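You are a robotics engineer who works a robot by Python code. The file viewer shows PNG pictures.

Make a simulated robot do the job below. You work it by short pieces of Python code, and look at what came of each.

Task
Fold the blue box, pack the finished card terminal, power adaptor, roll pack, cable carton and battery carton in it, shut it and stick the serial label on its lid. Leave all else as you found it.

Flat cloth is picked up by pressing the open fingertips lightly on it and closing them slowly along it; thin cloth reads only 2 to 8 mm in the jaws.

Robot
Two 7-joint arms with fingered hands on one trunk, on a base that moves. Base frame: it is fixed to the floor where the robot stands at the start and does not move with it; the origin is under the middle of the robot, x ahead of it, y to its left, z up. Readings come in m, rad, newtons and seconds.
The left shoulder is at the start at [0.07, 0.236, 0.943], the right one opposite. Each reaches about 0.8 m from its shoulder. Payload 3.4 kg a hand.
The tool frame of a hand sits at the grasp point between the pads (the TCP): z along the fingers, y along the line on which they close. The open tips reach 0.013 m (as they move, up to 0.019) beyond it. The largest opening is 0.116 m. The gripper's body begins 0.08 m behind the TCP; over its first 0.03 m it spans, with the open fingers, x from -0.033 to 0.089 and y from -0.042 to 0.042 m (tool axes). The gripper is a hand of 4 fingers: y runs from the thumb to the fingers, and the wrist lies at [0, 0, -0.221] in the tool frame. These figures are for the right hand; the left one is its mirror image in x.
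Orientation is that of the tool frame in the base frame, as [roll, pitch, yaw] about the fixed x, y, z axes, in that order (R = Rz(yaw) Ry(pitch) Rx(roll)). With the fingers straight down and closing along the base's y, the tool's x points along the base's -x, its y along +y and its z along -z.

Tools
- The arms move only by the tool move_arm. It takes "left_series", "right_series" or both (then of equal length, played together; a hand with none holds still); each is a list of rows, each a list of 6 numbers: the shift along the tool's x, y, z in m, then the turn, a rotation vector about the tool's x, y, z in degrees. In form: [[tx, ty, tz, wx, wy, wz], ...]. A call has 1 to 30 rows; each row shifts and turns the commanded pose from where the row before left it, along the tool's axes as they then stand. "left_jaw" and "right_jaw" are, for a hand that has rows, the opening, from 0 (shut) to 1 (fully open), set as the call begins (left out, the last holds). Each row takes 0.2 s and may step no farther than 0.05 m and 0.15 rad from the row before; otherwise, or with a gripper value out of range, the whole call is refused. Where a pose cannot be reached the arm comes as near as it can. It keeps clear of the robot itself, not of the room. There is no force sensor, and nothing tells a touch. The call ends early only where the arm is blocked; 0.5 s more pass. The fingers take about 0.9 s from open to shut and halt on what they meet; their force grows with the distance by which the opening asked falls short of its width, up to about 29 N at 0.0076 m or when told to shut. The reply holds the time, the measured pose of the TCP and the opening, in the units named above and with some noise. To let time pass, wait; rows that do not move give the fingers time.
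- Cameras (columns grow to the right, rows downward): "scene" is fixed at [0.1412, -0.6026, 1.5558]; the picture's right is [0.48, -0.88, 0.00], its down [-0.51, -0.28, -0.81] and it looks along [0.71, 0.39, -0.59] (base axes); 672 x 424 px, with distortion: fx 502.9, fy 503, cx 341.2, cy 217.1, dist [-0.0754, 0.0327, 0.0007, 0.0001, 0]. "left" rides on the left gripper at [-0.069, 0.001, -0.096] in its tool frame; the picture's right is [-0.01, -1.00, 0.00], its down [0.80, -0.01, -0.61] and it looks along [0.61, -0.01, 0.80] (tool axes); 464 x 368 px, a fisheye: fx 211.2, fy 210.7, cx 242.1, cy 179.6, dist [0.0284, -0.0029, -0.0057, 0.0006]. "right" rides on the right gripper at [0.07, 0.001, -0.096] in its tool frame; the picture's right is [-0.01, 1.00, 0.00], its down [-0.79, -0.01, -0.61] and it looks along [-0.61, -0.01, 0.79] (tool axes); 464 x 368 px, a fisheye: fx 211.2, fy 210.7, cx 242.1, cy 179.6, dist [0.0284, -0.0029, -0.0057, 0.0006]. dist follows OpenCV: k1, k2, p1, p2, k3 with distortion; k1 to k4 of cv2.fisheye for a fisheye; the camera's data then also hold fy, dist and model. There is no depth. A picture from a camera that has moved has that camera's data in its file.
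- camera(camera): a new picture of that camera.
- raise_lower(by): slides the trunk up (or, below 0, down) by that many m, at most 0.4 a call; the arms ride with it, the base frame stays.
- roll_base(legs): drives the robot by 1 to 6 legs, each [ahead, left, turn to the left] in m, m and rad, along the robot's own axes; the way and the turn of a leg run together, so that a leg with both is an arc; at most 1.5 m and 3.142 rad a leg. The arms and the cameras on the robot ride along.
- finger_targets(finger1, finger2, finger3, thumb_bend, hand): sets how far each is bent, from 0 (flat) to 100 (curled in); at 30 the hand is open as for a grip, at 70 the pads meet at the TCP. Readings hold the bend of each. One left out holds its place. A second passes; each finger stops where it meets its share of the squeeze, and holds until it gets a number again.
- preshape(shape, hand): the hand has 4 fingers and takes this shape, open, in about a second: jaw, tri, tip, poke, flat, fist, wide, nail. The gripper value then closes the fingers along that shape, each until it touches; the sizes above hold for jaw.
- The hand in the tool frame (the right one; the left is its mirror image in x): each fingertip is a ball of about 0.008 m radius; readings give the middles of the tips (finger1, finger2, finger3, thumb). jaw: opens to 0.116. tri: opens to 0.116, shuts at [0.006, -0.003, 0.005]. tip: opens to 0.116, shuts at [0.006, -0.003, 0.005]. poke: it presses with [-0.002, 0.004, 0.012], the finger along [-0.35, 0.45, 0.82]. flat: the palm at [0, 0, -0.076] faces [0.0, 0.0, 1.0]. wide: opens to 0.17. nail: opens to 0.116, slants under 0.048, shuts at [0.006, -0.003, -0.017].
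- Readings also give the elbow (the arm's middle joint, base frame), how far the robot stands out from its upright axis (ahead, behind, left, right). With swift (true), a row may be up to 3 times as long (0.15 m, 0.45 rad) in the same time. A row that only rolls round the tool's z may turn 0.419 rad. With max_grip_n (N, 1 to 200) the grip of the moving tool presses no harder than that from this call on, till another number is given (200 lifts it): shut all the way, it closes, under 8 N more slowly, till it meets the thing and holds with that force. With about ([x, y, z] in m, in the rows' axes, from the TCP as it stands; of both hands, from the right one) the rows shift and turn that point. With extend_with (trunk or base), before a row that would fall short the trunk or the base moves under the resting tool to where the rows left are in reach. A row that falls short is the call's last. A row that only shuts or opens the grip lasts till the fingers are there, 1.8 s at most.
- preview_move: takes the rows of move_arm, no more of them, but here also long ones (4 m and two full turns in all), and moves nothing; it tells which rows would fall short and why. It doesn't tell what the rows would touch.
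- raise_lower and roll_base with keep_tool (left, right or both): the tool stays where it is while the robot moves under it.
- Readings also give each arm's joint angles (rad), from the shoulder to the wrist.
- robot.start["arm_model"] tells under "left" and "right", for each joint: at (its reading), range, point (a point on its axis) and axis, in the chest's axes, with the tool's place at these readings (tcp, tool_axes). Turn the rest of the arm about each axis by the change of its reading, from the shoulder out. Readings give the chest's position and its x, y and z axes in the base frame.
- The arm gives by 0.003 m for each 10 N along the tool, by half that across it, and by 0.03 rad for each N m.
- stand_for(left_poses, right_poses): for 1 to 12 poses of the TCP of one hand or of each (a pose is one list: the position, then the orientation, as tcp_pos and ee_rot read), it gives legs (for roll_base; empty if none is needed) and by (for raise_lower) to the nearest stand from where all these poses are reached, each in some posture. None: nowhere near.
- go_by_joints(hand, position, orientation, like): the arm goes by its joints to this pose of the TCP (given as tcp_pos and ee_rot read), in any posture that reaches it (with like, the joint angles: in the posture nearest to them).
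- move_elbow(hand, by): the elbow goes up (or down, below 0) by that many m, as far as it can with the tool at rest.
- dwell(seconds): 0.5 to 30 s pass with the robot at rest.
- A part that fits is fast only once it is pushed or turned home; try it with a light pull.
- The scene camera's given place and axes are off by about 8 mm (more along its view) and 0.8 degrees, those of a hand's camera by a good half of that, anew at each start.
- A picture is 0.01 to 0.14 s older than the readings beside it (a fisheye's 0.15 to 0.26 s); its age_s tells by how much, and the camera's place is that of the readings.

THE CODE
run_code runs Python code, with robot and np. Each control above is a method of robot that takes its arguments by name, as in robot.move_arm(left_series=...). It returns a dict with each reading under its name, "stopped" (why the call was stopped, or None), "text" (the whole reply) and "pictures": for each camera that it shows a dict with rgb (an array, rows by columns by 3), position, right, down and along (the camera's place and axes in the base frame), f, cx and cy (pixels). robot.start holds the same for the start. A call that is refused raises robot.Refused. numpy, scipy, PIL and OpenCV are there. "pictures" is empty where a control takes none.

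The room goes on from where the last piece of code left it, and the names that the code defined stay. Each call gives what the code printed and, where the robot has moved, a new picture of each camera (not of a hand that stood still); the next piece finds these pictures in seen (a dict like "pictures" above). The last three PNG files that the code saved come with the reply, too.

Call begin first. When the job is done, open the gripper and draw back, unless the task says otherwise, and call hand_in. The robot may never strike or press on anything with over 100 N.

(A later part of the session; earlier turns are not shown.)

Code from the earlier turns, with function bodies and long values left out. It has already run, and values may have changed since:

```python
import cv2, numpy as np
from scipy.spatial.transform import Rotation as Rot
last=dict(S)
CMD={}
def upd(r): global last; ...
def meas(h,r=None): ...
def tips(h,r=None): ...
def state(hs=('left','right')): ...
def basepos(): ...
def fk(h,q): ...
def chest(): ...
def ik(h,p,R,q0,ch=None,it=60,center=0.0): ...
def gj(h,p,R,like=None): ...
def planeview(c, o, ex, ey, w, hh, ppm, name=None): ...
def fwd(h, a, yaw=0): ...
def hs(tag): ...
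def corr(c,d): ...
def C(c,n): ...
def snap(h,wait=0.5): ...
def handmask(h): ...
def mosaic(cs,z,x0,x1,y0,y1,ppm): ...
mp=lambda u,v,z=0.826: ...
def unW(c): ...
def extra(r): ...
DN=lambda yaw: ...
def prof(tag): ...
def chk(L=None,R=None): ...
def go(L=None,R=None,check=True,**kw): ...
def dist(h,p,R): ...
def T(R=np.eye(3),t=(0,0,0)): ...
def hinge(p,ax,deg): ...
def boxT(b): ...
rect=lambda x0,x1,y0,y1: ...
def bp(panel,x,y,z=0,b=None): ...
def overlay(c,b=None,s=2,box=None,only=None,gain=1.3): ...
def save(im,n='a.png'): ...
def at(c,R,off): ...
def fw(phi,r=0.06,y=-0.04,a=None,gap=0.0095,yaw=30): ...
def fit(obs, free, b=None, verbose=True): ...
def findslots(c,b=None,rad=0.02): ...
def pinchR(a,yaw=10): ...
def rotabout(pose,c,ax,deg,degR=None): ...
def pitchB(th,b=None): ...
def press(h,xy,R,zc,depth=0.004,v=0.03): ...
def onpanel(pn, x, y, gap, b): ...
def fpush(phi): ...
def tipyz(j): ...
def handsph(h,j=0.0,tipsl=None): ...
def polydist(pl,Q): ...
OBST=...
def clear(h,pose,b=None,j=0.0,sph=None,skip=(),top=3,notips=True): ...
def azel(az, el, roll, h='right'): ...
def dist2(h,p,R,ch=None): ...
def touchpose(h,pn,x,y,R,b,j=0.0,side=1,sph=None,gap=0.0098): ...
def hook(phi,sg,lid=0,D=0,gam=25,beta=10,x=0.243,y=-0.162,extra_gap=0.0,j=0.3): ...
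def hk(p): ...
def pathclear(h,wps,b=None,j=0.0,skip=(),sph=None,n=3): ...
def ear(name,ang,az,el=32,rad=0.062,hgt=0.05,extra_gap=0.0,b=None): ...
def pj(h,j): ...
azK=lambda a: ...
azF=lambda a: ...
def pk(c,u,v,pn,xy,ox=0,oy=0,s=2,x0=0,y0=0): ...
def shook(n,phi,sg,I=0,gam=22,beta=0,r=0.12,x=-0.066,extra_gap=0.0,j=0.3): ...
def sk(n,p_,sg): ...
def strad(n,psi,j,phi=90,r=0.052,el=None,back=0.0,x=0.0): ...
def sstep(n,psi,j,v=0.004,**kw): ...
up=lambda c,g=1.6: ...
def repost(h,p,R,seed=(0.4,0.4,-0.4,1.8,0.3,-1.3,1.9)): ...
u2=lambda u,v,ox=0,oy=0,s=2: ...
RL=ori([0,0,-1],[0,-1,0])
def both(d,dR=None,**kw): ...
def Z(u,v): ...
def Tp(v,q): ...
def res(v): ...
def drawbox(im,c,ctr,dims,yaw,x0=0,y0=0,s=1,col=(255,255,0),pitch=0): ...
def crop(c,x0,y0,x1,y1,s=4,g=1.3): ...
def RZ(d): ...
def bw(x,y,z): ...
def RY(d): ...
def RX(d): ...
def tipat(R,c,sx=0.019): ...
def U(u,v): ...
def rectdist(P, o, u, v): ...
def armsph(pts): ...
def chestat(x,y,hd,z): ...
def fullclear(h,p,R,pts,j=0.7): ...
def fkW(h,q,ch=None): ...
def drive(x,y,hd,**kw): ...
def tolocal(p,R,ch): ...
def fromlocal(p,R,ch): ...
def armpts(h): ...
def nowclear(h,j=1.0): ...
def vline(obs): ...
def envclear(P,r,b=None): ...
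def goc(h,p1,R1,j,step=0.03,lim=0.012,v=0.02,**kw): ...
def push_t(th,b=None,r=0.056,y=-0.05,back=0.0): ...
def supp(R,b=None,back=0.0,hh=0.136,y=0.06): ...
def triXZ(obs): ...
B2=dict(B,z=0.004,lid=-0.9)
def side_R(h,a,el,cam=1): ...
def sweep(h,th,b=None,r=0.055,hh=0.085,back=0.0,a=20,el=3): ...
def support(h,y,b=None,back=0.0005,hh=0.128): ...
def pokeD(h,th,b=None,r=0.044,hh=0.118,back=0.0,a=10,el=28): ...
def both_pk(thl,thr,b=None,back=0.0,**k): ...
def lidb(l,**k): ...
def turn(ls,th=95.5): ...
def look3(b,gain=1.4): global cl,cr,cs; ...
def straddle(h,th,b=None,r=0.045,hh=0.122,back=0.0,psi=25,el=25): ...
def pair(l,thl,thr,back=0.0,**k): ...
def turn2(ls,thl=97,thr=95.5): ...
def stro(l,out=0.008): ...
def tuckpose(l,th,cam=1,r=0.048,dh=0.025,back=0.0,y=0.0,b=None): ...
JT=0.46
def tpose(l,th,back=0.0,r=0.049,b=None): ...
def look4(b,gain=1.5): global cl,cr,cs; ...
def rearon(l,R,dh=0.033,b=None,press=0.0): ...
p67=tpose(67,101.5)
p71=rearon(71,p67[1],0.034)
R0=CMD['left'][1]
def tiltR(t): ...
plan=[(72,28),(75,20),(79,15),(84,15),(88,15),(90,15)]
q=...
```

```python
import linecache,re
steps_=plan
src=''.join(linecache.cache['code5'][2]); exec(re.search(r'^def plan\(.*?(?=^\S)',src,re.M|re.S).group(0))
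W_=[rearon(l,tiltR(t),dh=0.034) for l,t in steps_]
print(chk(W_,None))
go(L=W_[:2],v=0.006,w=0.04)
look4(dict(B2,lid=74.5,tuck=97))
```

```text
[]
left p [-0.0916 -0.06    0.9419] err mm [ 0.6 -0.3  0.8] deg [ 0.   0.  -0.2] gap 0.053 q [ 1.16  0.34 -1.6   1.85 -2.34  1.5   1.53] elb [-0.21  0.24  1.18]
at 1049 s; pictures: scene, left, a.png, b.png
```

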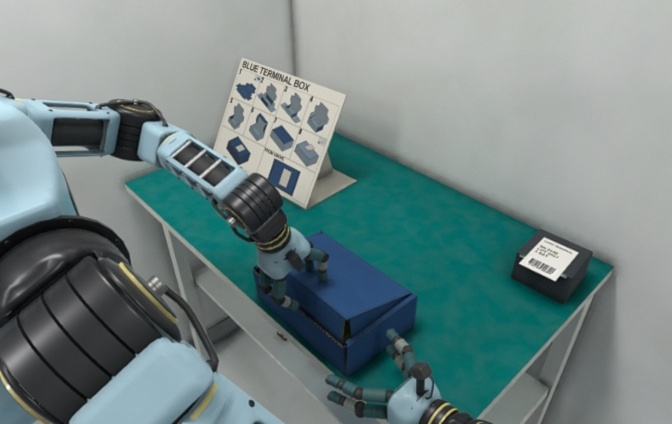

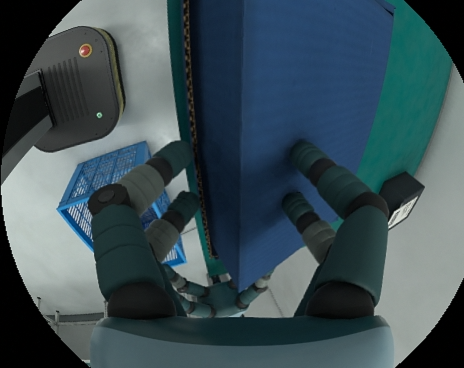

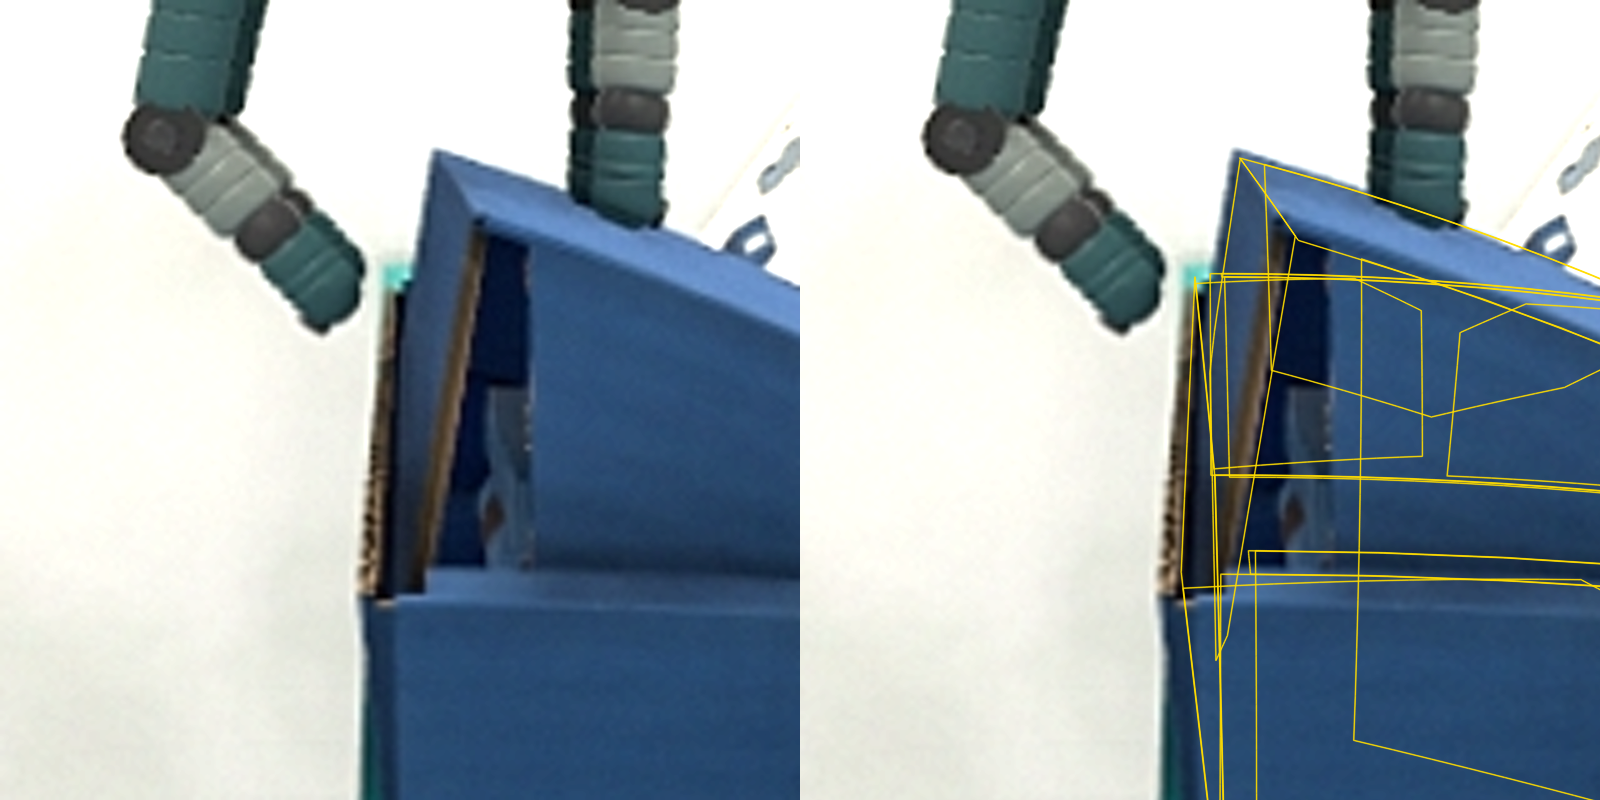

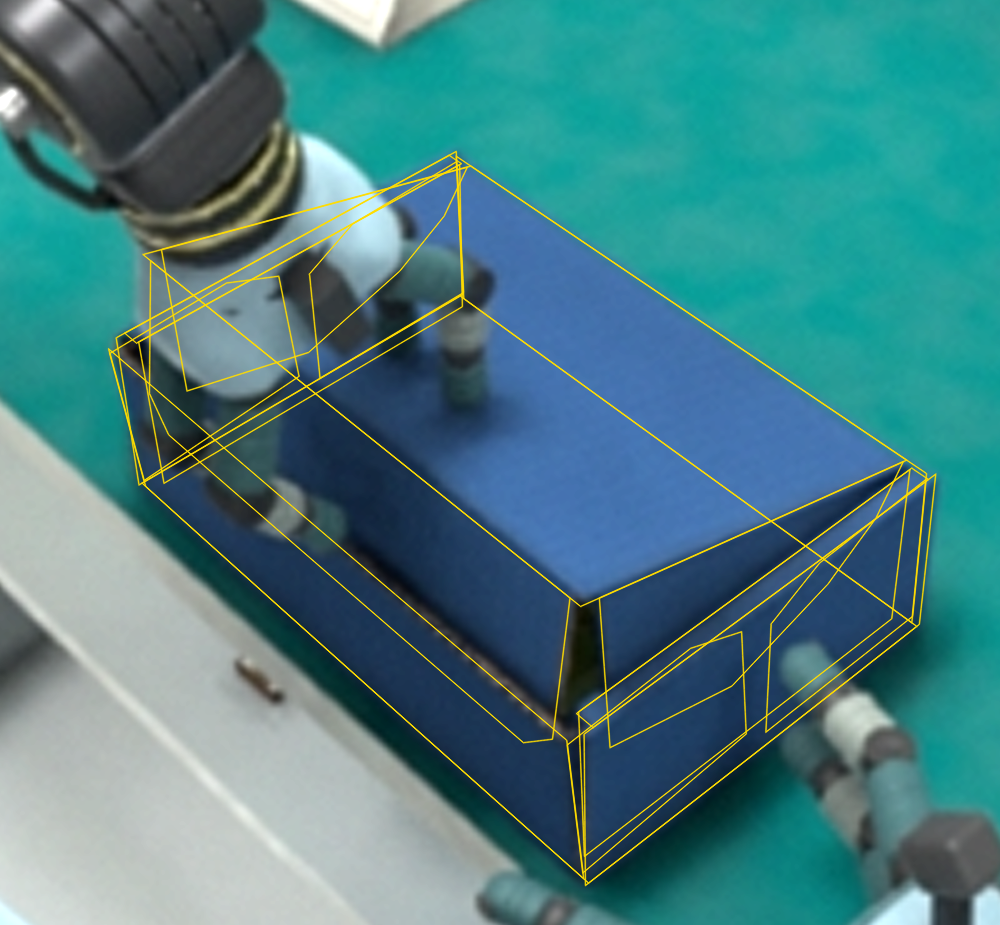

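```python
go(L=W_[2:4],v=0.005,w=0.04)
look4(dict(B2,lid=83.5,tuck=90))
```

```text
left p [-0.0973 -0.0621  0.9233] err mm [ 0.5 -2.5 -0.4] deg [-0.2  0.1  0. ] gap 0.0526 q [ 1.13  0.33 -1.59  1.79 -2.27  1.48  1.48] elb [-0.22  0.24  1.17]
at 1051 s; pictures: scene, left, a.png, b.png
```

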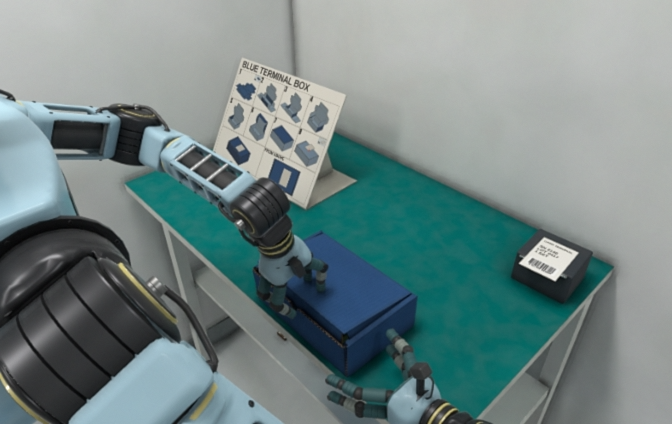

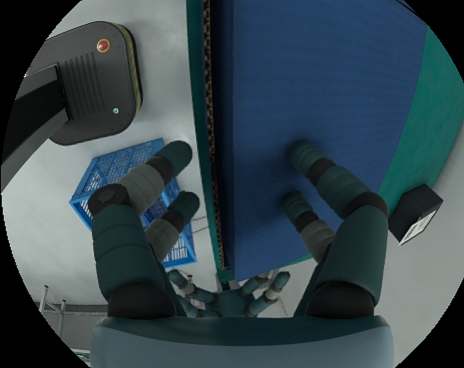

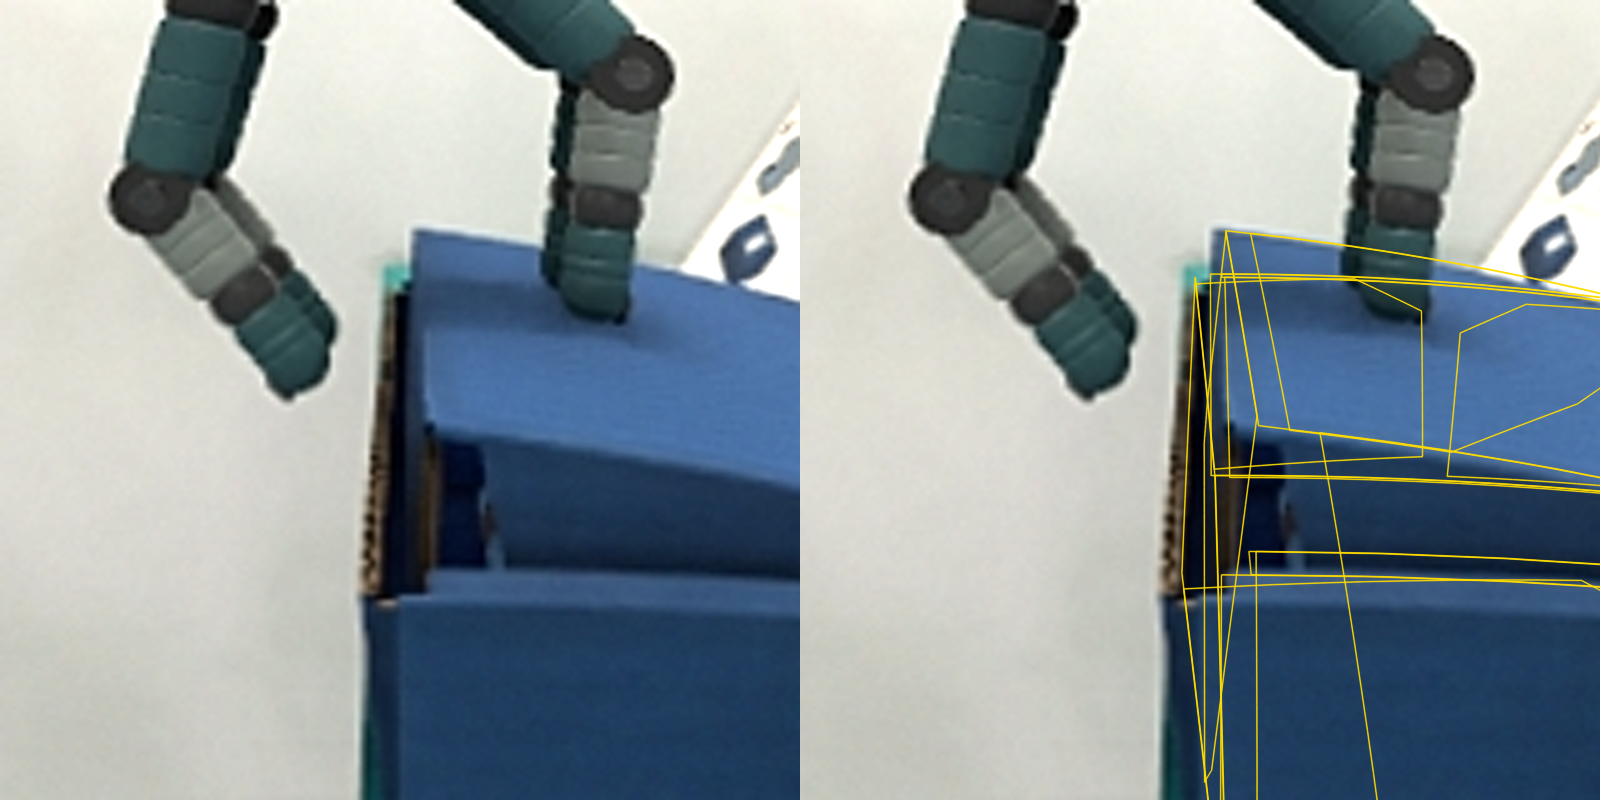

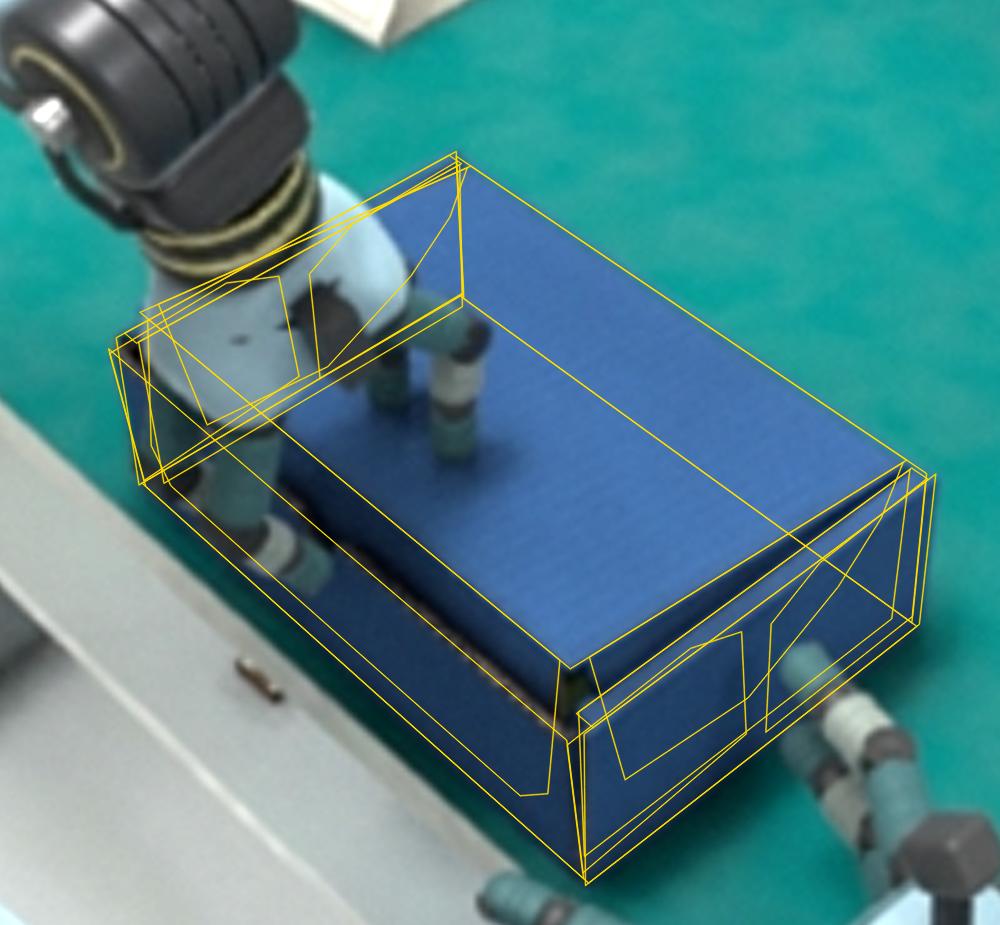

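```python
for l in (86,88,89,90):
    go(L=[rearon(l,tiltR(15),dh=0.034)],v=0.004,w=0.04)
    print(l,tips('left')[2:].round(4).tolist())
look4(dict(B2,lid=90,tuck=88))
```

```text
left p [-0.0978 -0.0608  0.9192] err mm [ 0.7 -1.2  0.2] deg [-0.2 -0.  -0.1] gap 0.0534 q [ 1.13  0.33 -1.59  1.78 -2.28  1.47  1.48] elb [-0.21  0.24  1.17]
86 [[-0.0631, -0.0801, 0.9244], [-0.0626, -0.0421, 0.9245]]
left p [-0.0989 -0.0599  0.9153] err mm [ 0.1 -0.3  0.9] deg [-0.2 -0.  -0.1] gap 0.0533 q [ 1.12  0.33 -1.6   1.78 -2.29  1.46  1.48] elb [-0.22  0.24  1.17]
88 [[-0.0644, -0.0789, 0.9195], [-0.0637, -0.0412, 0.9206]]
left p [-0.0996 -0.0611  0.9121] err mm [-0.4 -1.4  0. ] deg [-0.2 -0.   0. ] gap 0.0533 q [ 1.12  0.33 -1.6   1.77 -2.3   1.46  1.48] elb [-0.22  0.24  1.16]
89 [[-0.065, -0.08, 0.9163], [-0.0643, -0.0423, 0.9158]]
left p [-0.0981 -0.0608  0.9096] err mm [ 1.3 -1.2 -0.1] deg [-0.2 -0.   0. ] gap 0.0535 q [ 1.11  0.33 -1.61  1.76 -2.3   1.45  1.48] elb [-0.22  0.24  1.17]
90 [[-0.0632, -0.0799, 0.915], [-0.0639, -0.042, 0.915]]
at 1054 s; pictures: scene, left, a.png, b.png
```

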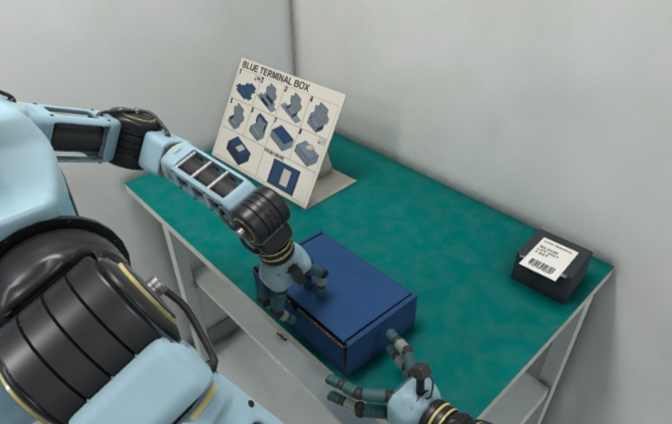

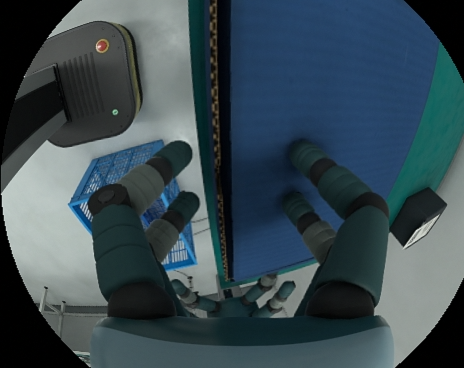

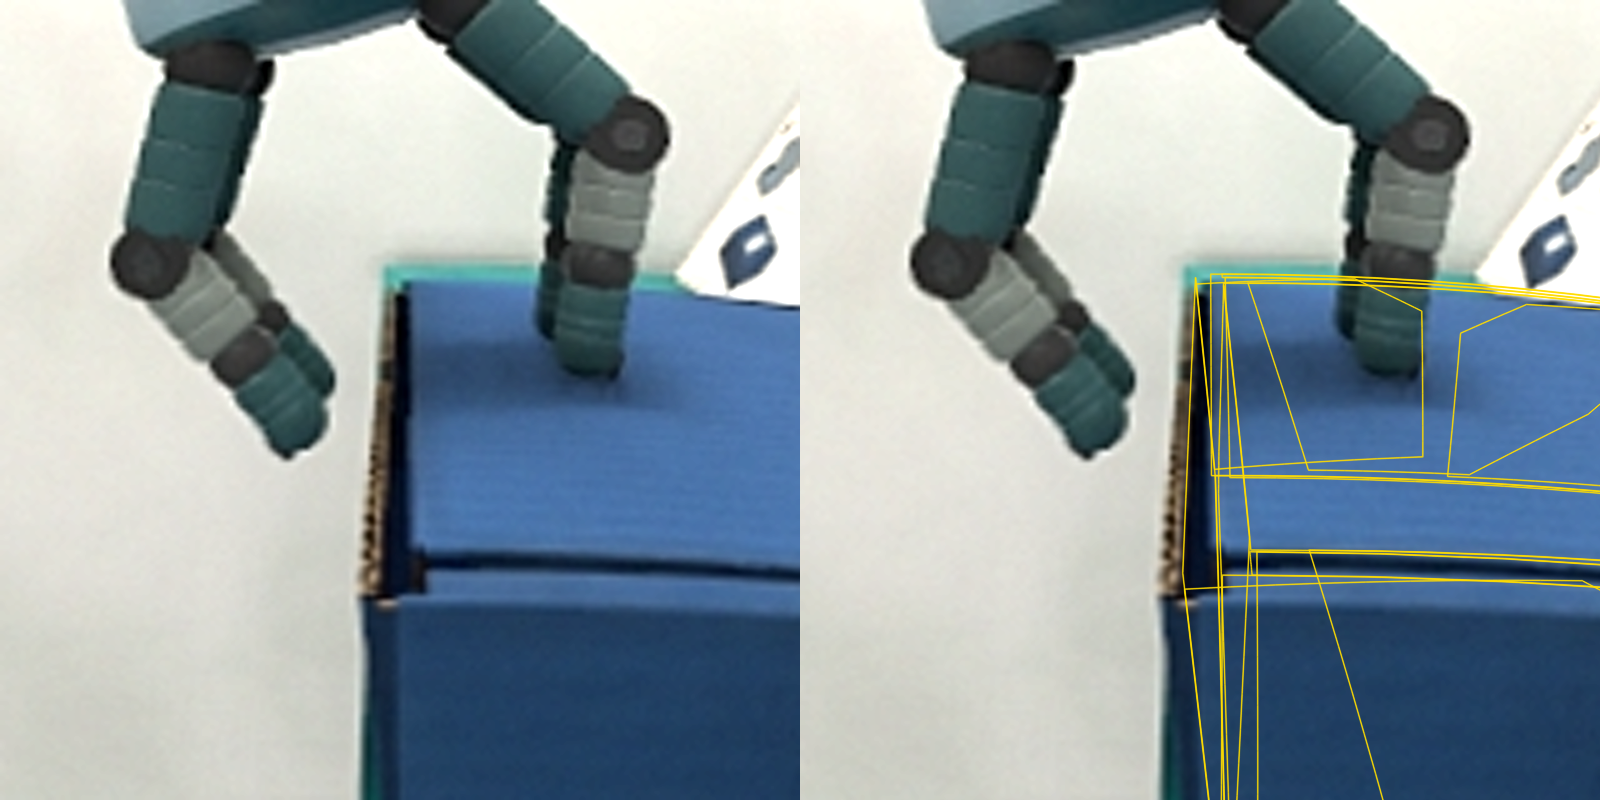

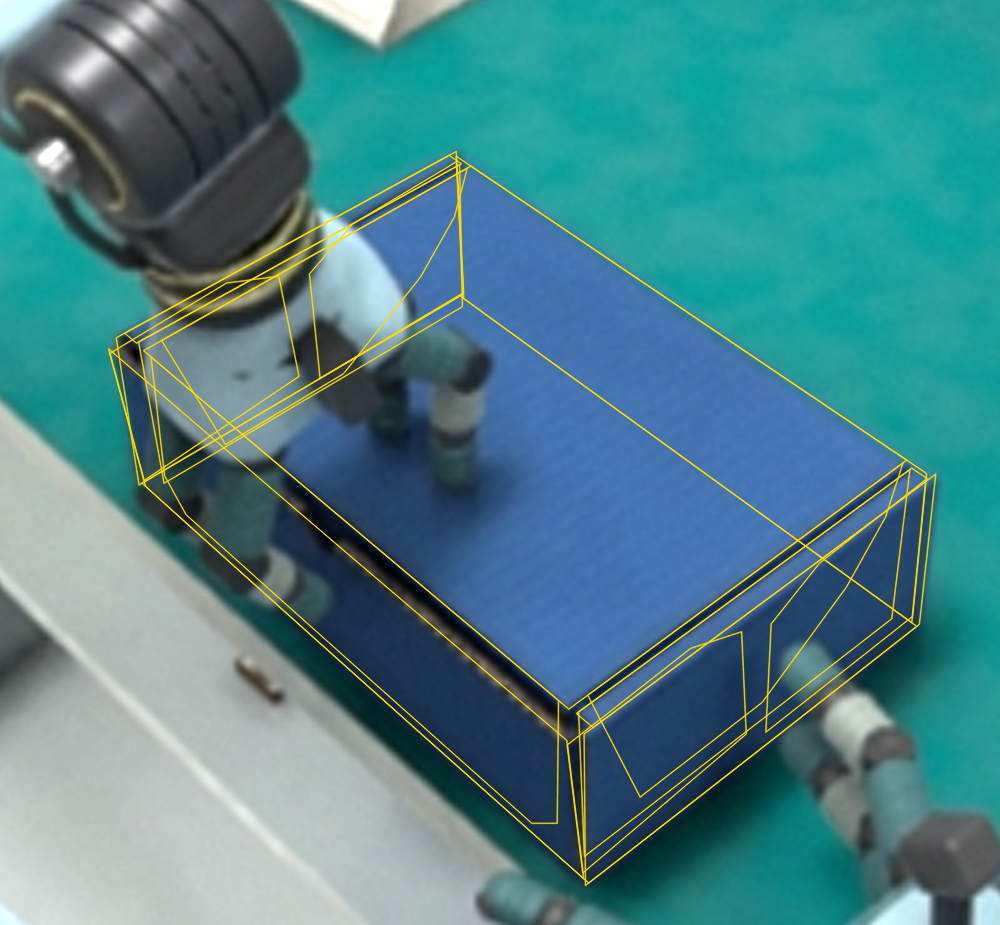

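```python
def avgerr(h,n=3):
    E=[]
    for i in range(n):
        upd(robot.dwell(seconds=0.5)); p,R=meas(h); E.append(np.r_[(p-CMD[h][0])*1000,np.degrees(Rot.from_matrix(R@CMD[h][1].T).as_rotvec()),tips(h)[2:,2].mean()*1000])
    return np.mean(E,0)
print(avgerr('left').round(2))
for d in (0.002,0.004):
    go(L=[rearon(90,tiltR(15),dh=0.034,press=d)],v=0.003,w=0.04,quiet=True)
    e=avgerr('left'); print(d,e.round(2))
    if e[2]>2.0: break
look4(dict(B2,lid=91,tuck=88))
```

```text
[  1.28  -1.31  -0.37  -0.1    0.    -0.02 914.36]
0.002 [ -0.44  -2.33  -0.87  -0.06  -0.04   0.02 912.  ]
0.004 [ -0.48  -1.39  -1.21  -0.06  -0.04  -0.02 909.37]
at 1060 s; pictures: scene, left, a.png, b.png
```

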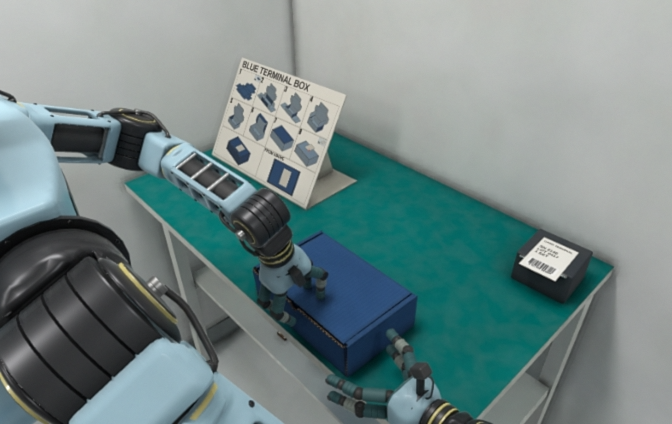

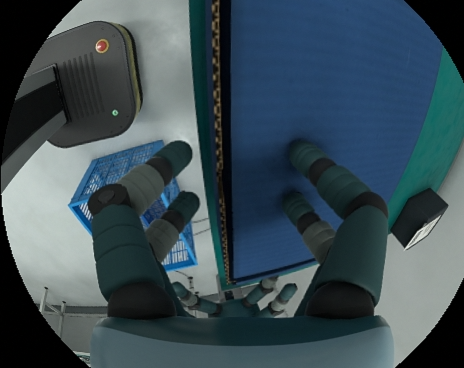

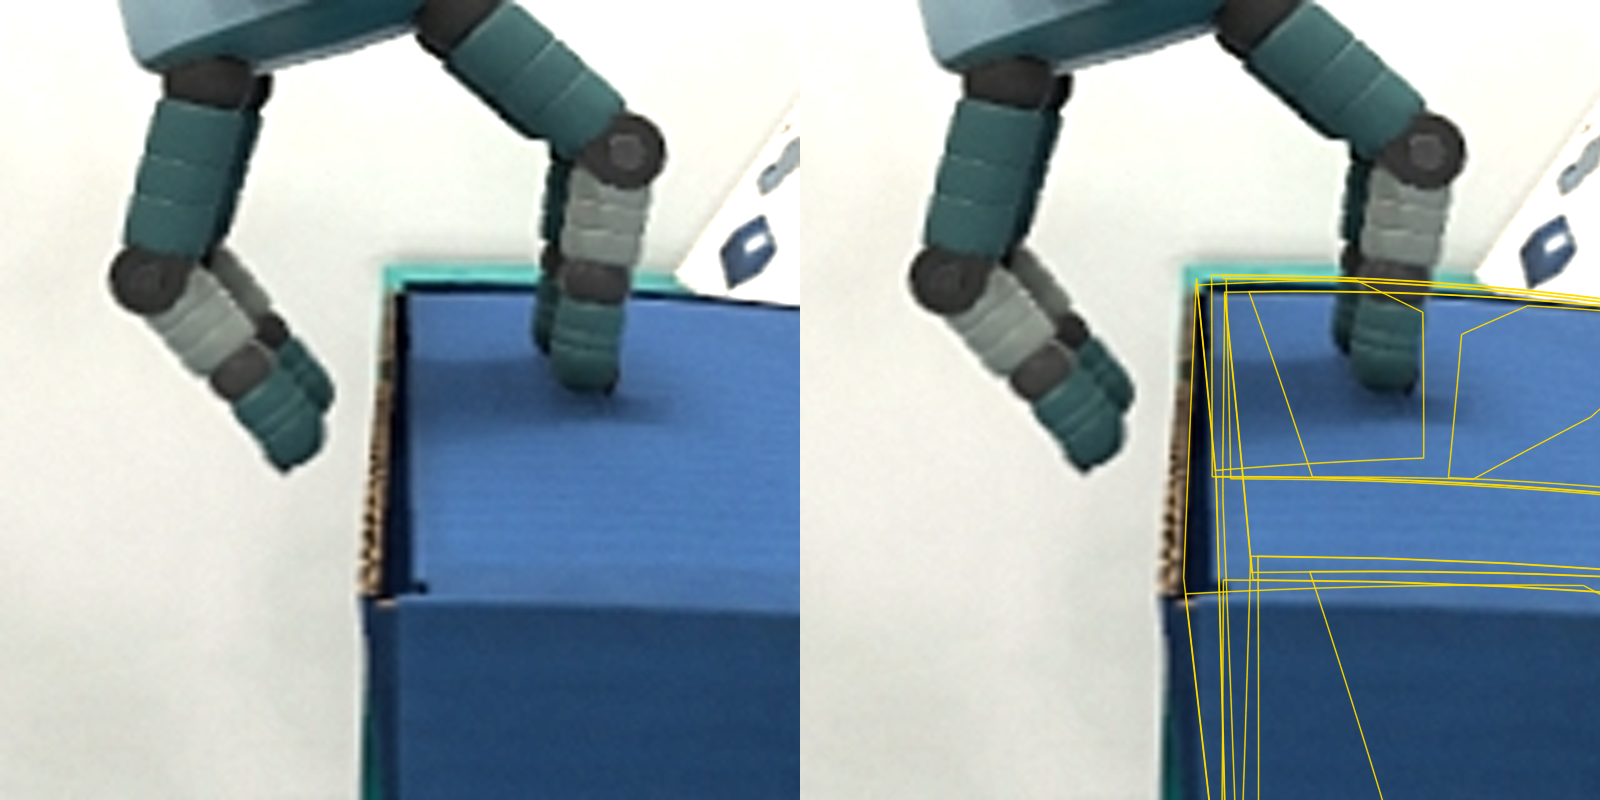

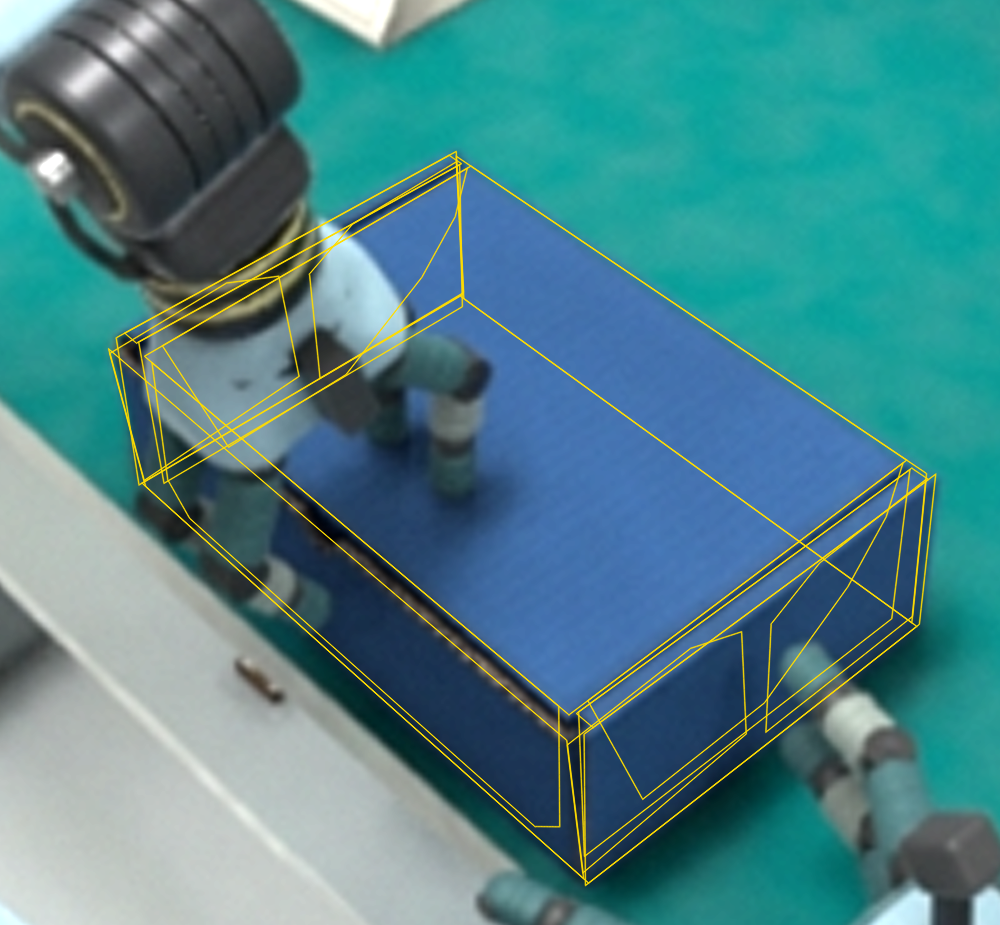

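```python
go(L=[rearon(90,tiltR(15),dh=0.034,press=-0.007)],v=0.002,w=0.04)
upd(robot.dwell(seconds=1.0))
look4(dict(B2,lid=90,tuck=88))
```

```text
left p [-0.0984 -0.061   0.9156] err mm [ 1.1 -1.4 -1.1] deg [-0.2  0.1  0. ] gap 0.0536 q [ 1.12  0.33 -1.6   1.78 -2.29  1.47  1.48] elb [-0.22  0.24  1.17]
at 1063 s; pictures: scene, left, a.png, b.png
```

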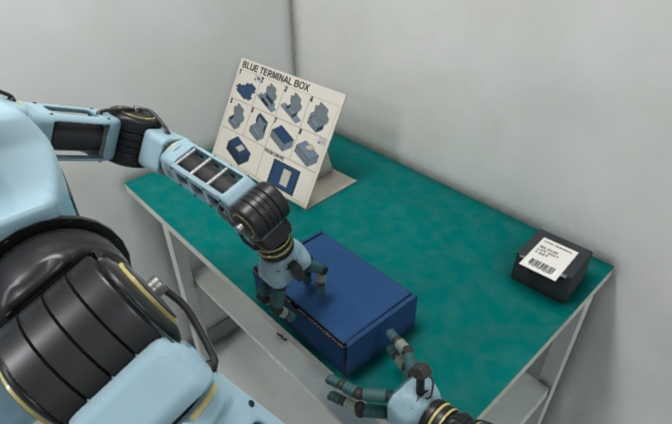

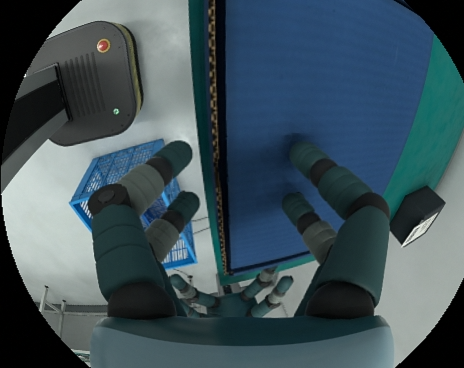

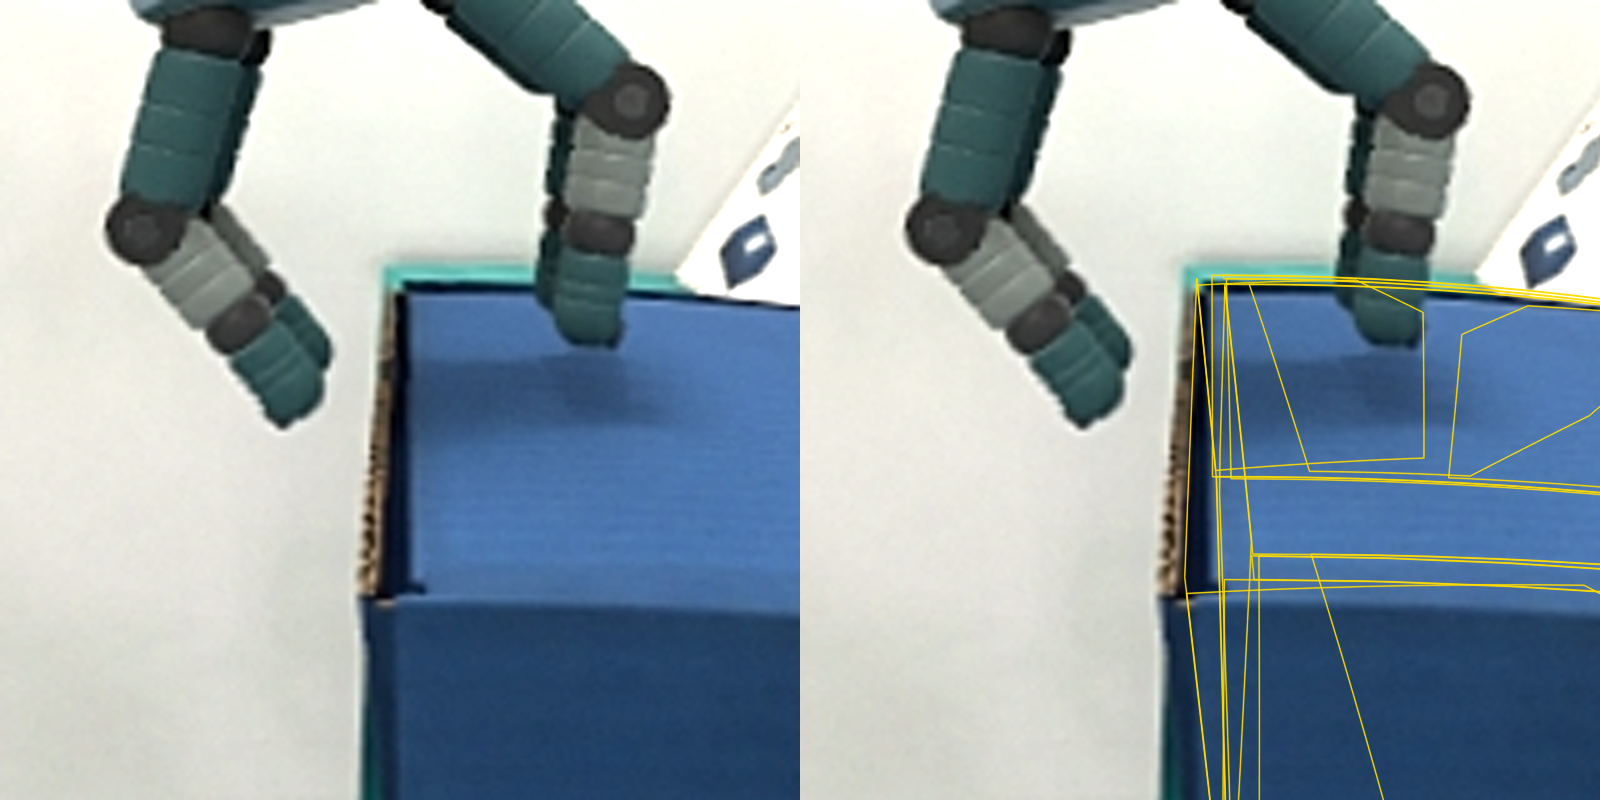

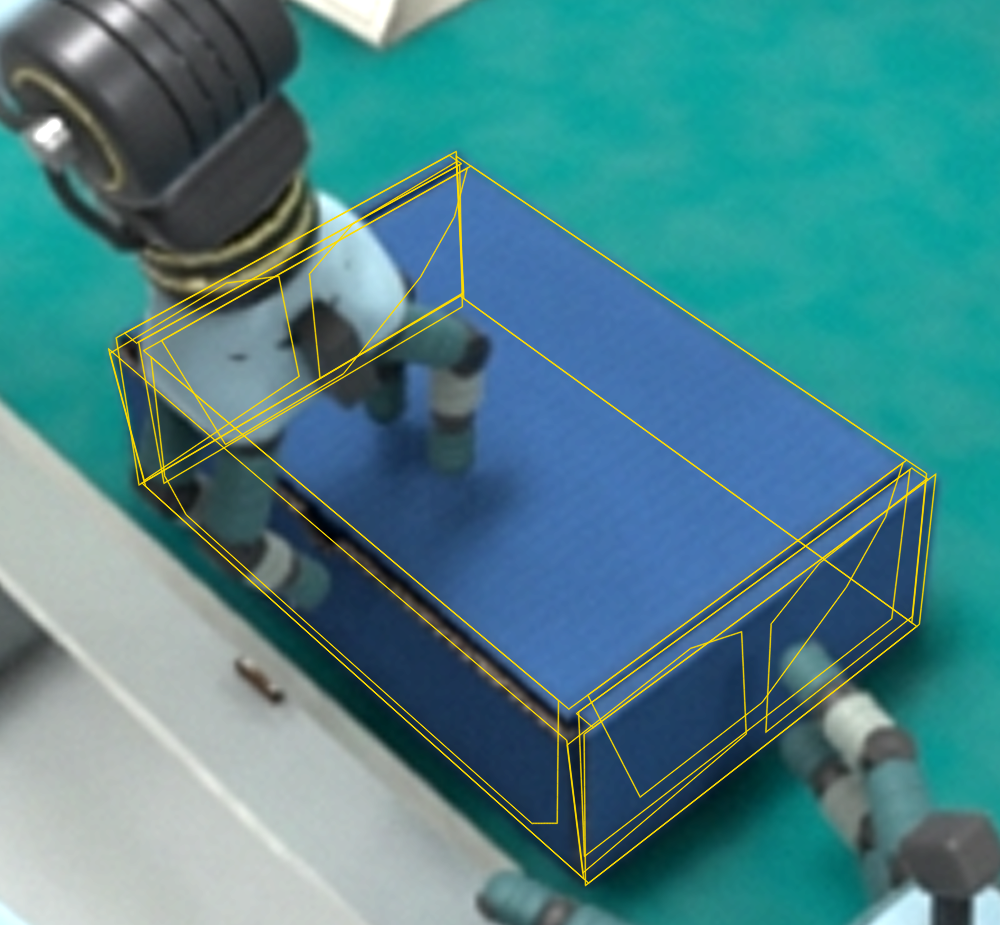

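```python
p,R=CMD['left']
go(L=[(p+[0,0,0.05],R)],v=0.015)
c_a=snap('right',0.5)
upd(robot.dwell(seconds=10))
c_b=snap('right',0.5); cs=snap('scene',0); cl=snap('left',0)
save(np.hstack([crop(c_a,162,0,402,200,s=4,g=1.3),crop(c_b,162,0,402,200,s=4,g=1.3)]),'a.png')
save(crop(cs,480,205,620,325,s=7,g=1.0),'b.png')
```

```text
left p [-0.099  -0.0622  0.9661] err mm [ 0.5 -2.6 -0.6] deg [-0.2  0.1  0. ] gap 0.0536 q [ 1.19  0.34 -1.52  1.86 -2.2   1.57  1.48] elb [-0.21  0.24  1.19]
at 1076 s; pictures: scene, left, a.png, b.png
```

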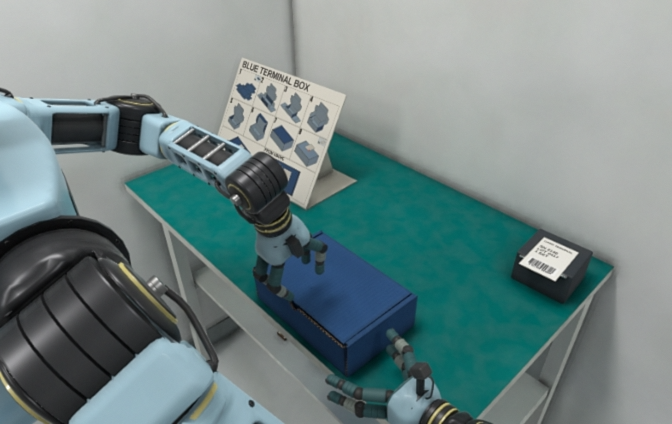

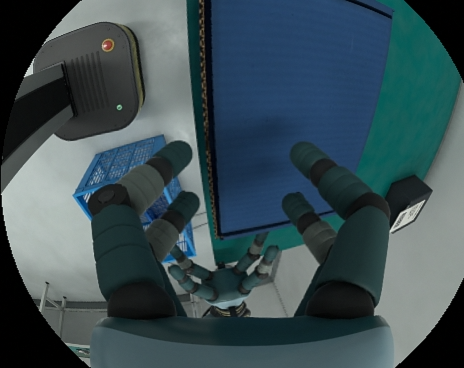

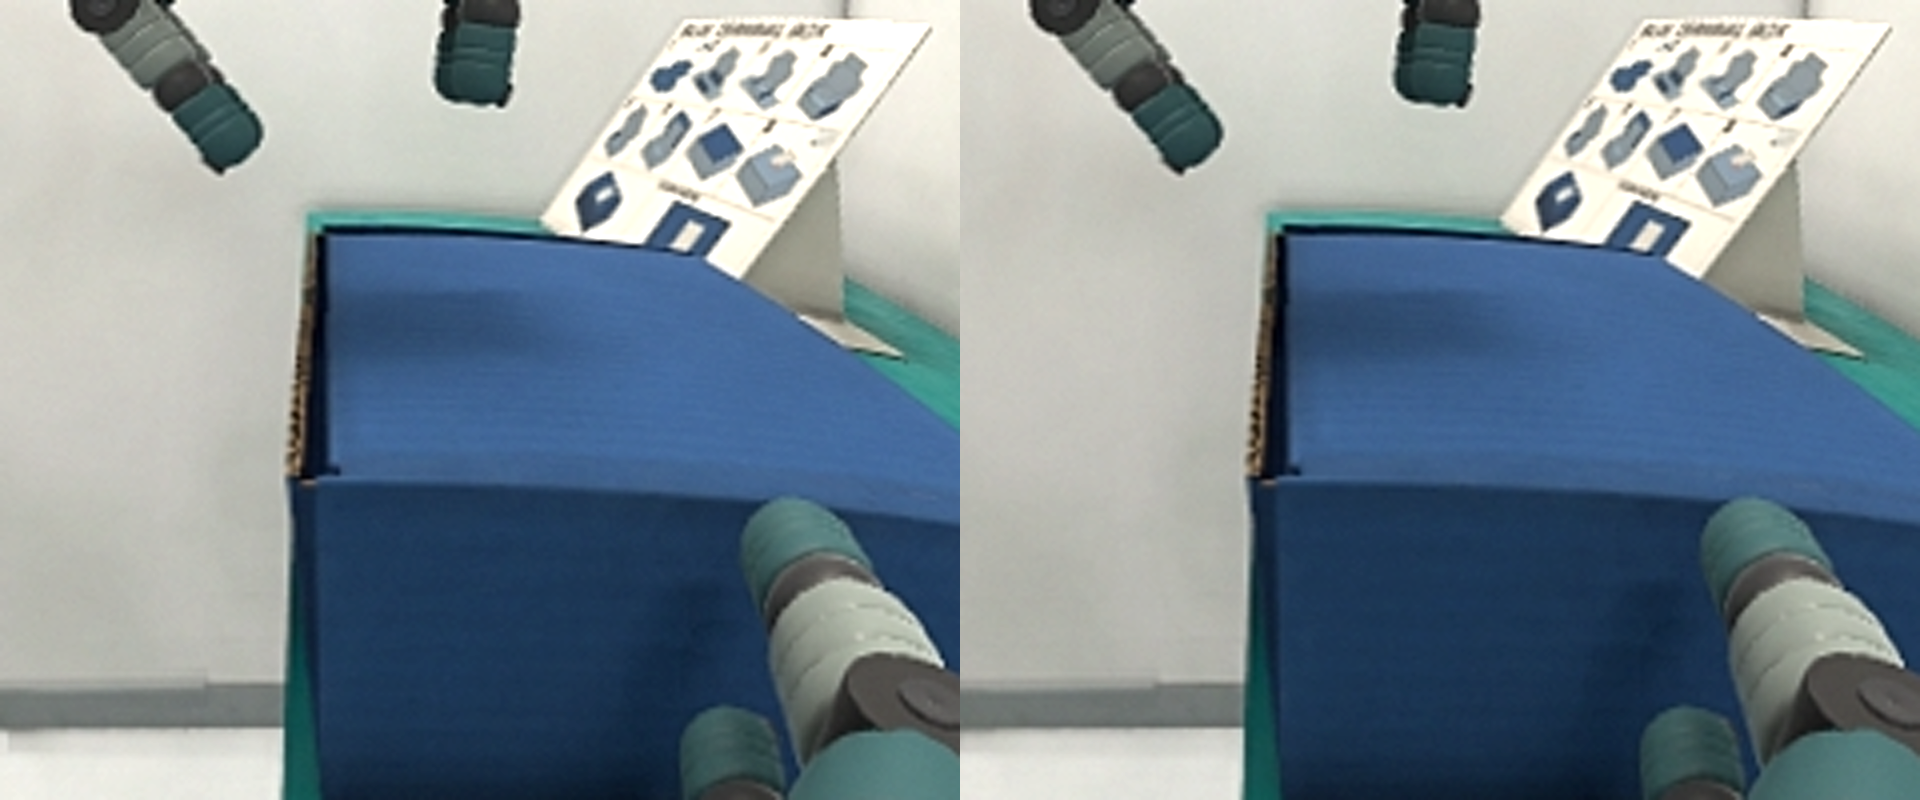

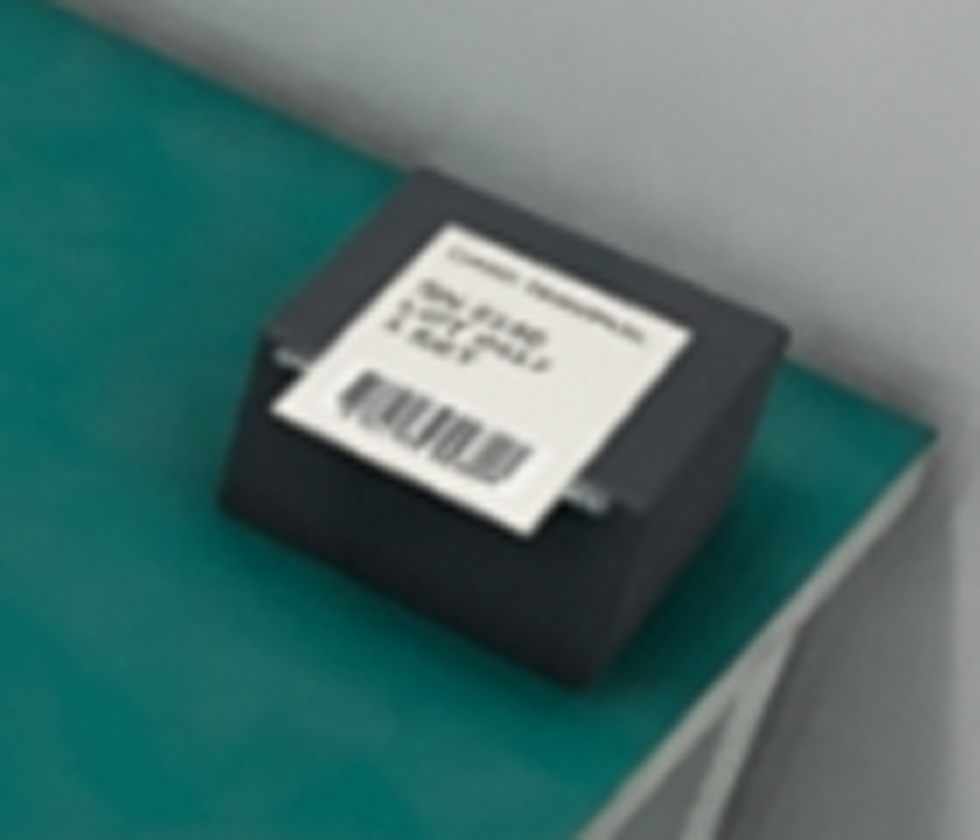

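```python
print(OBST); print(RL); print(basepos(),chest())
```

```text
{'printer': ((0.395, -0.315, 0.865), (0.08, 0.07, 0.05)), 'table': ((0.2, 0.145, 0.79), (0.313, 0.55, 0.03)), 'terminal': ((np.float64(0.02350833338937121), np.float64(-0.05990845441116807), np.float64(0.846)), (0.042, 0.095, 0.024)), 'cable': ((np.float64(-0.053531894627399275), np.float64(-0.015599276274759252), np.float64(0.8645)), (0.025, 0.047, 0.012)), 'battery': ((np.float64(-0.05510522508399722), np.float64(-0.11808842024266612), np.float64(0.845)), (0.023, 0.033, 0.02))}
[[ 1.  0.  0.]
 [ 0. -1.  0.]
 [ 0.  0. -1.]]
(array([-0.5279, -0.0587]), 0.0010000000000000009) (array([-0.522 , -0.0617,  1.2842]), array([[ 1.    , -0.0017,  0.0025],
       [ 0.0017,  1.    , -0.001 ],
       [-0.0025,  0.001 ,  1.    ]]))
at 1076 s; pictures: none, as the robot has not moved
```

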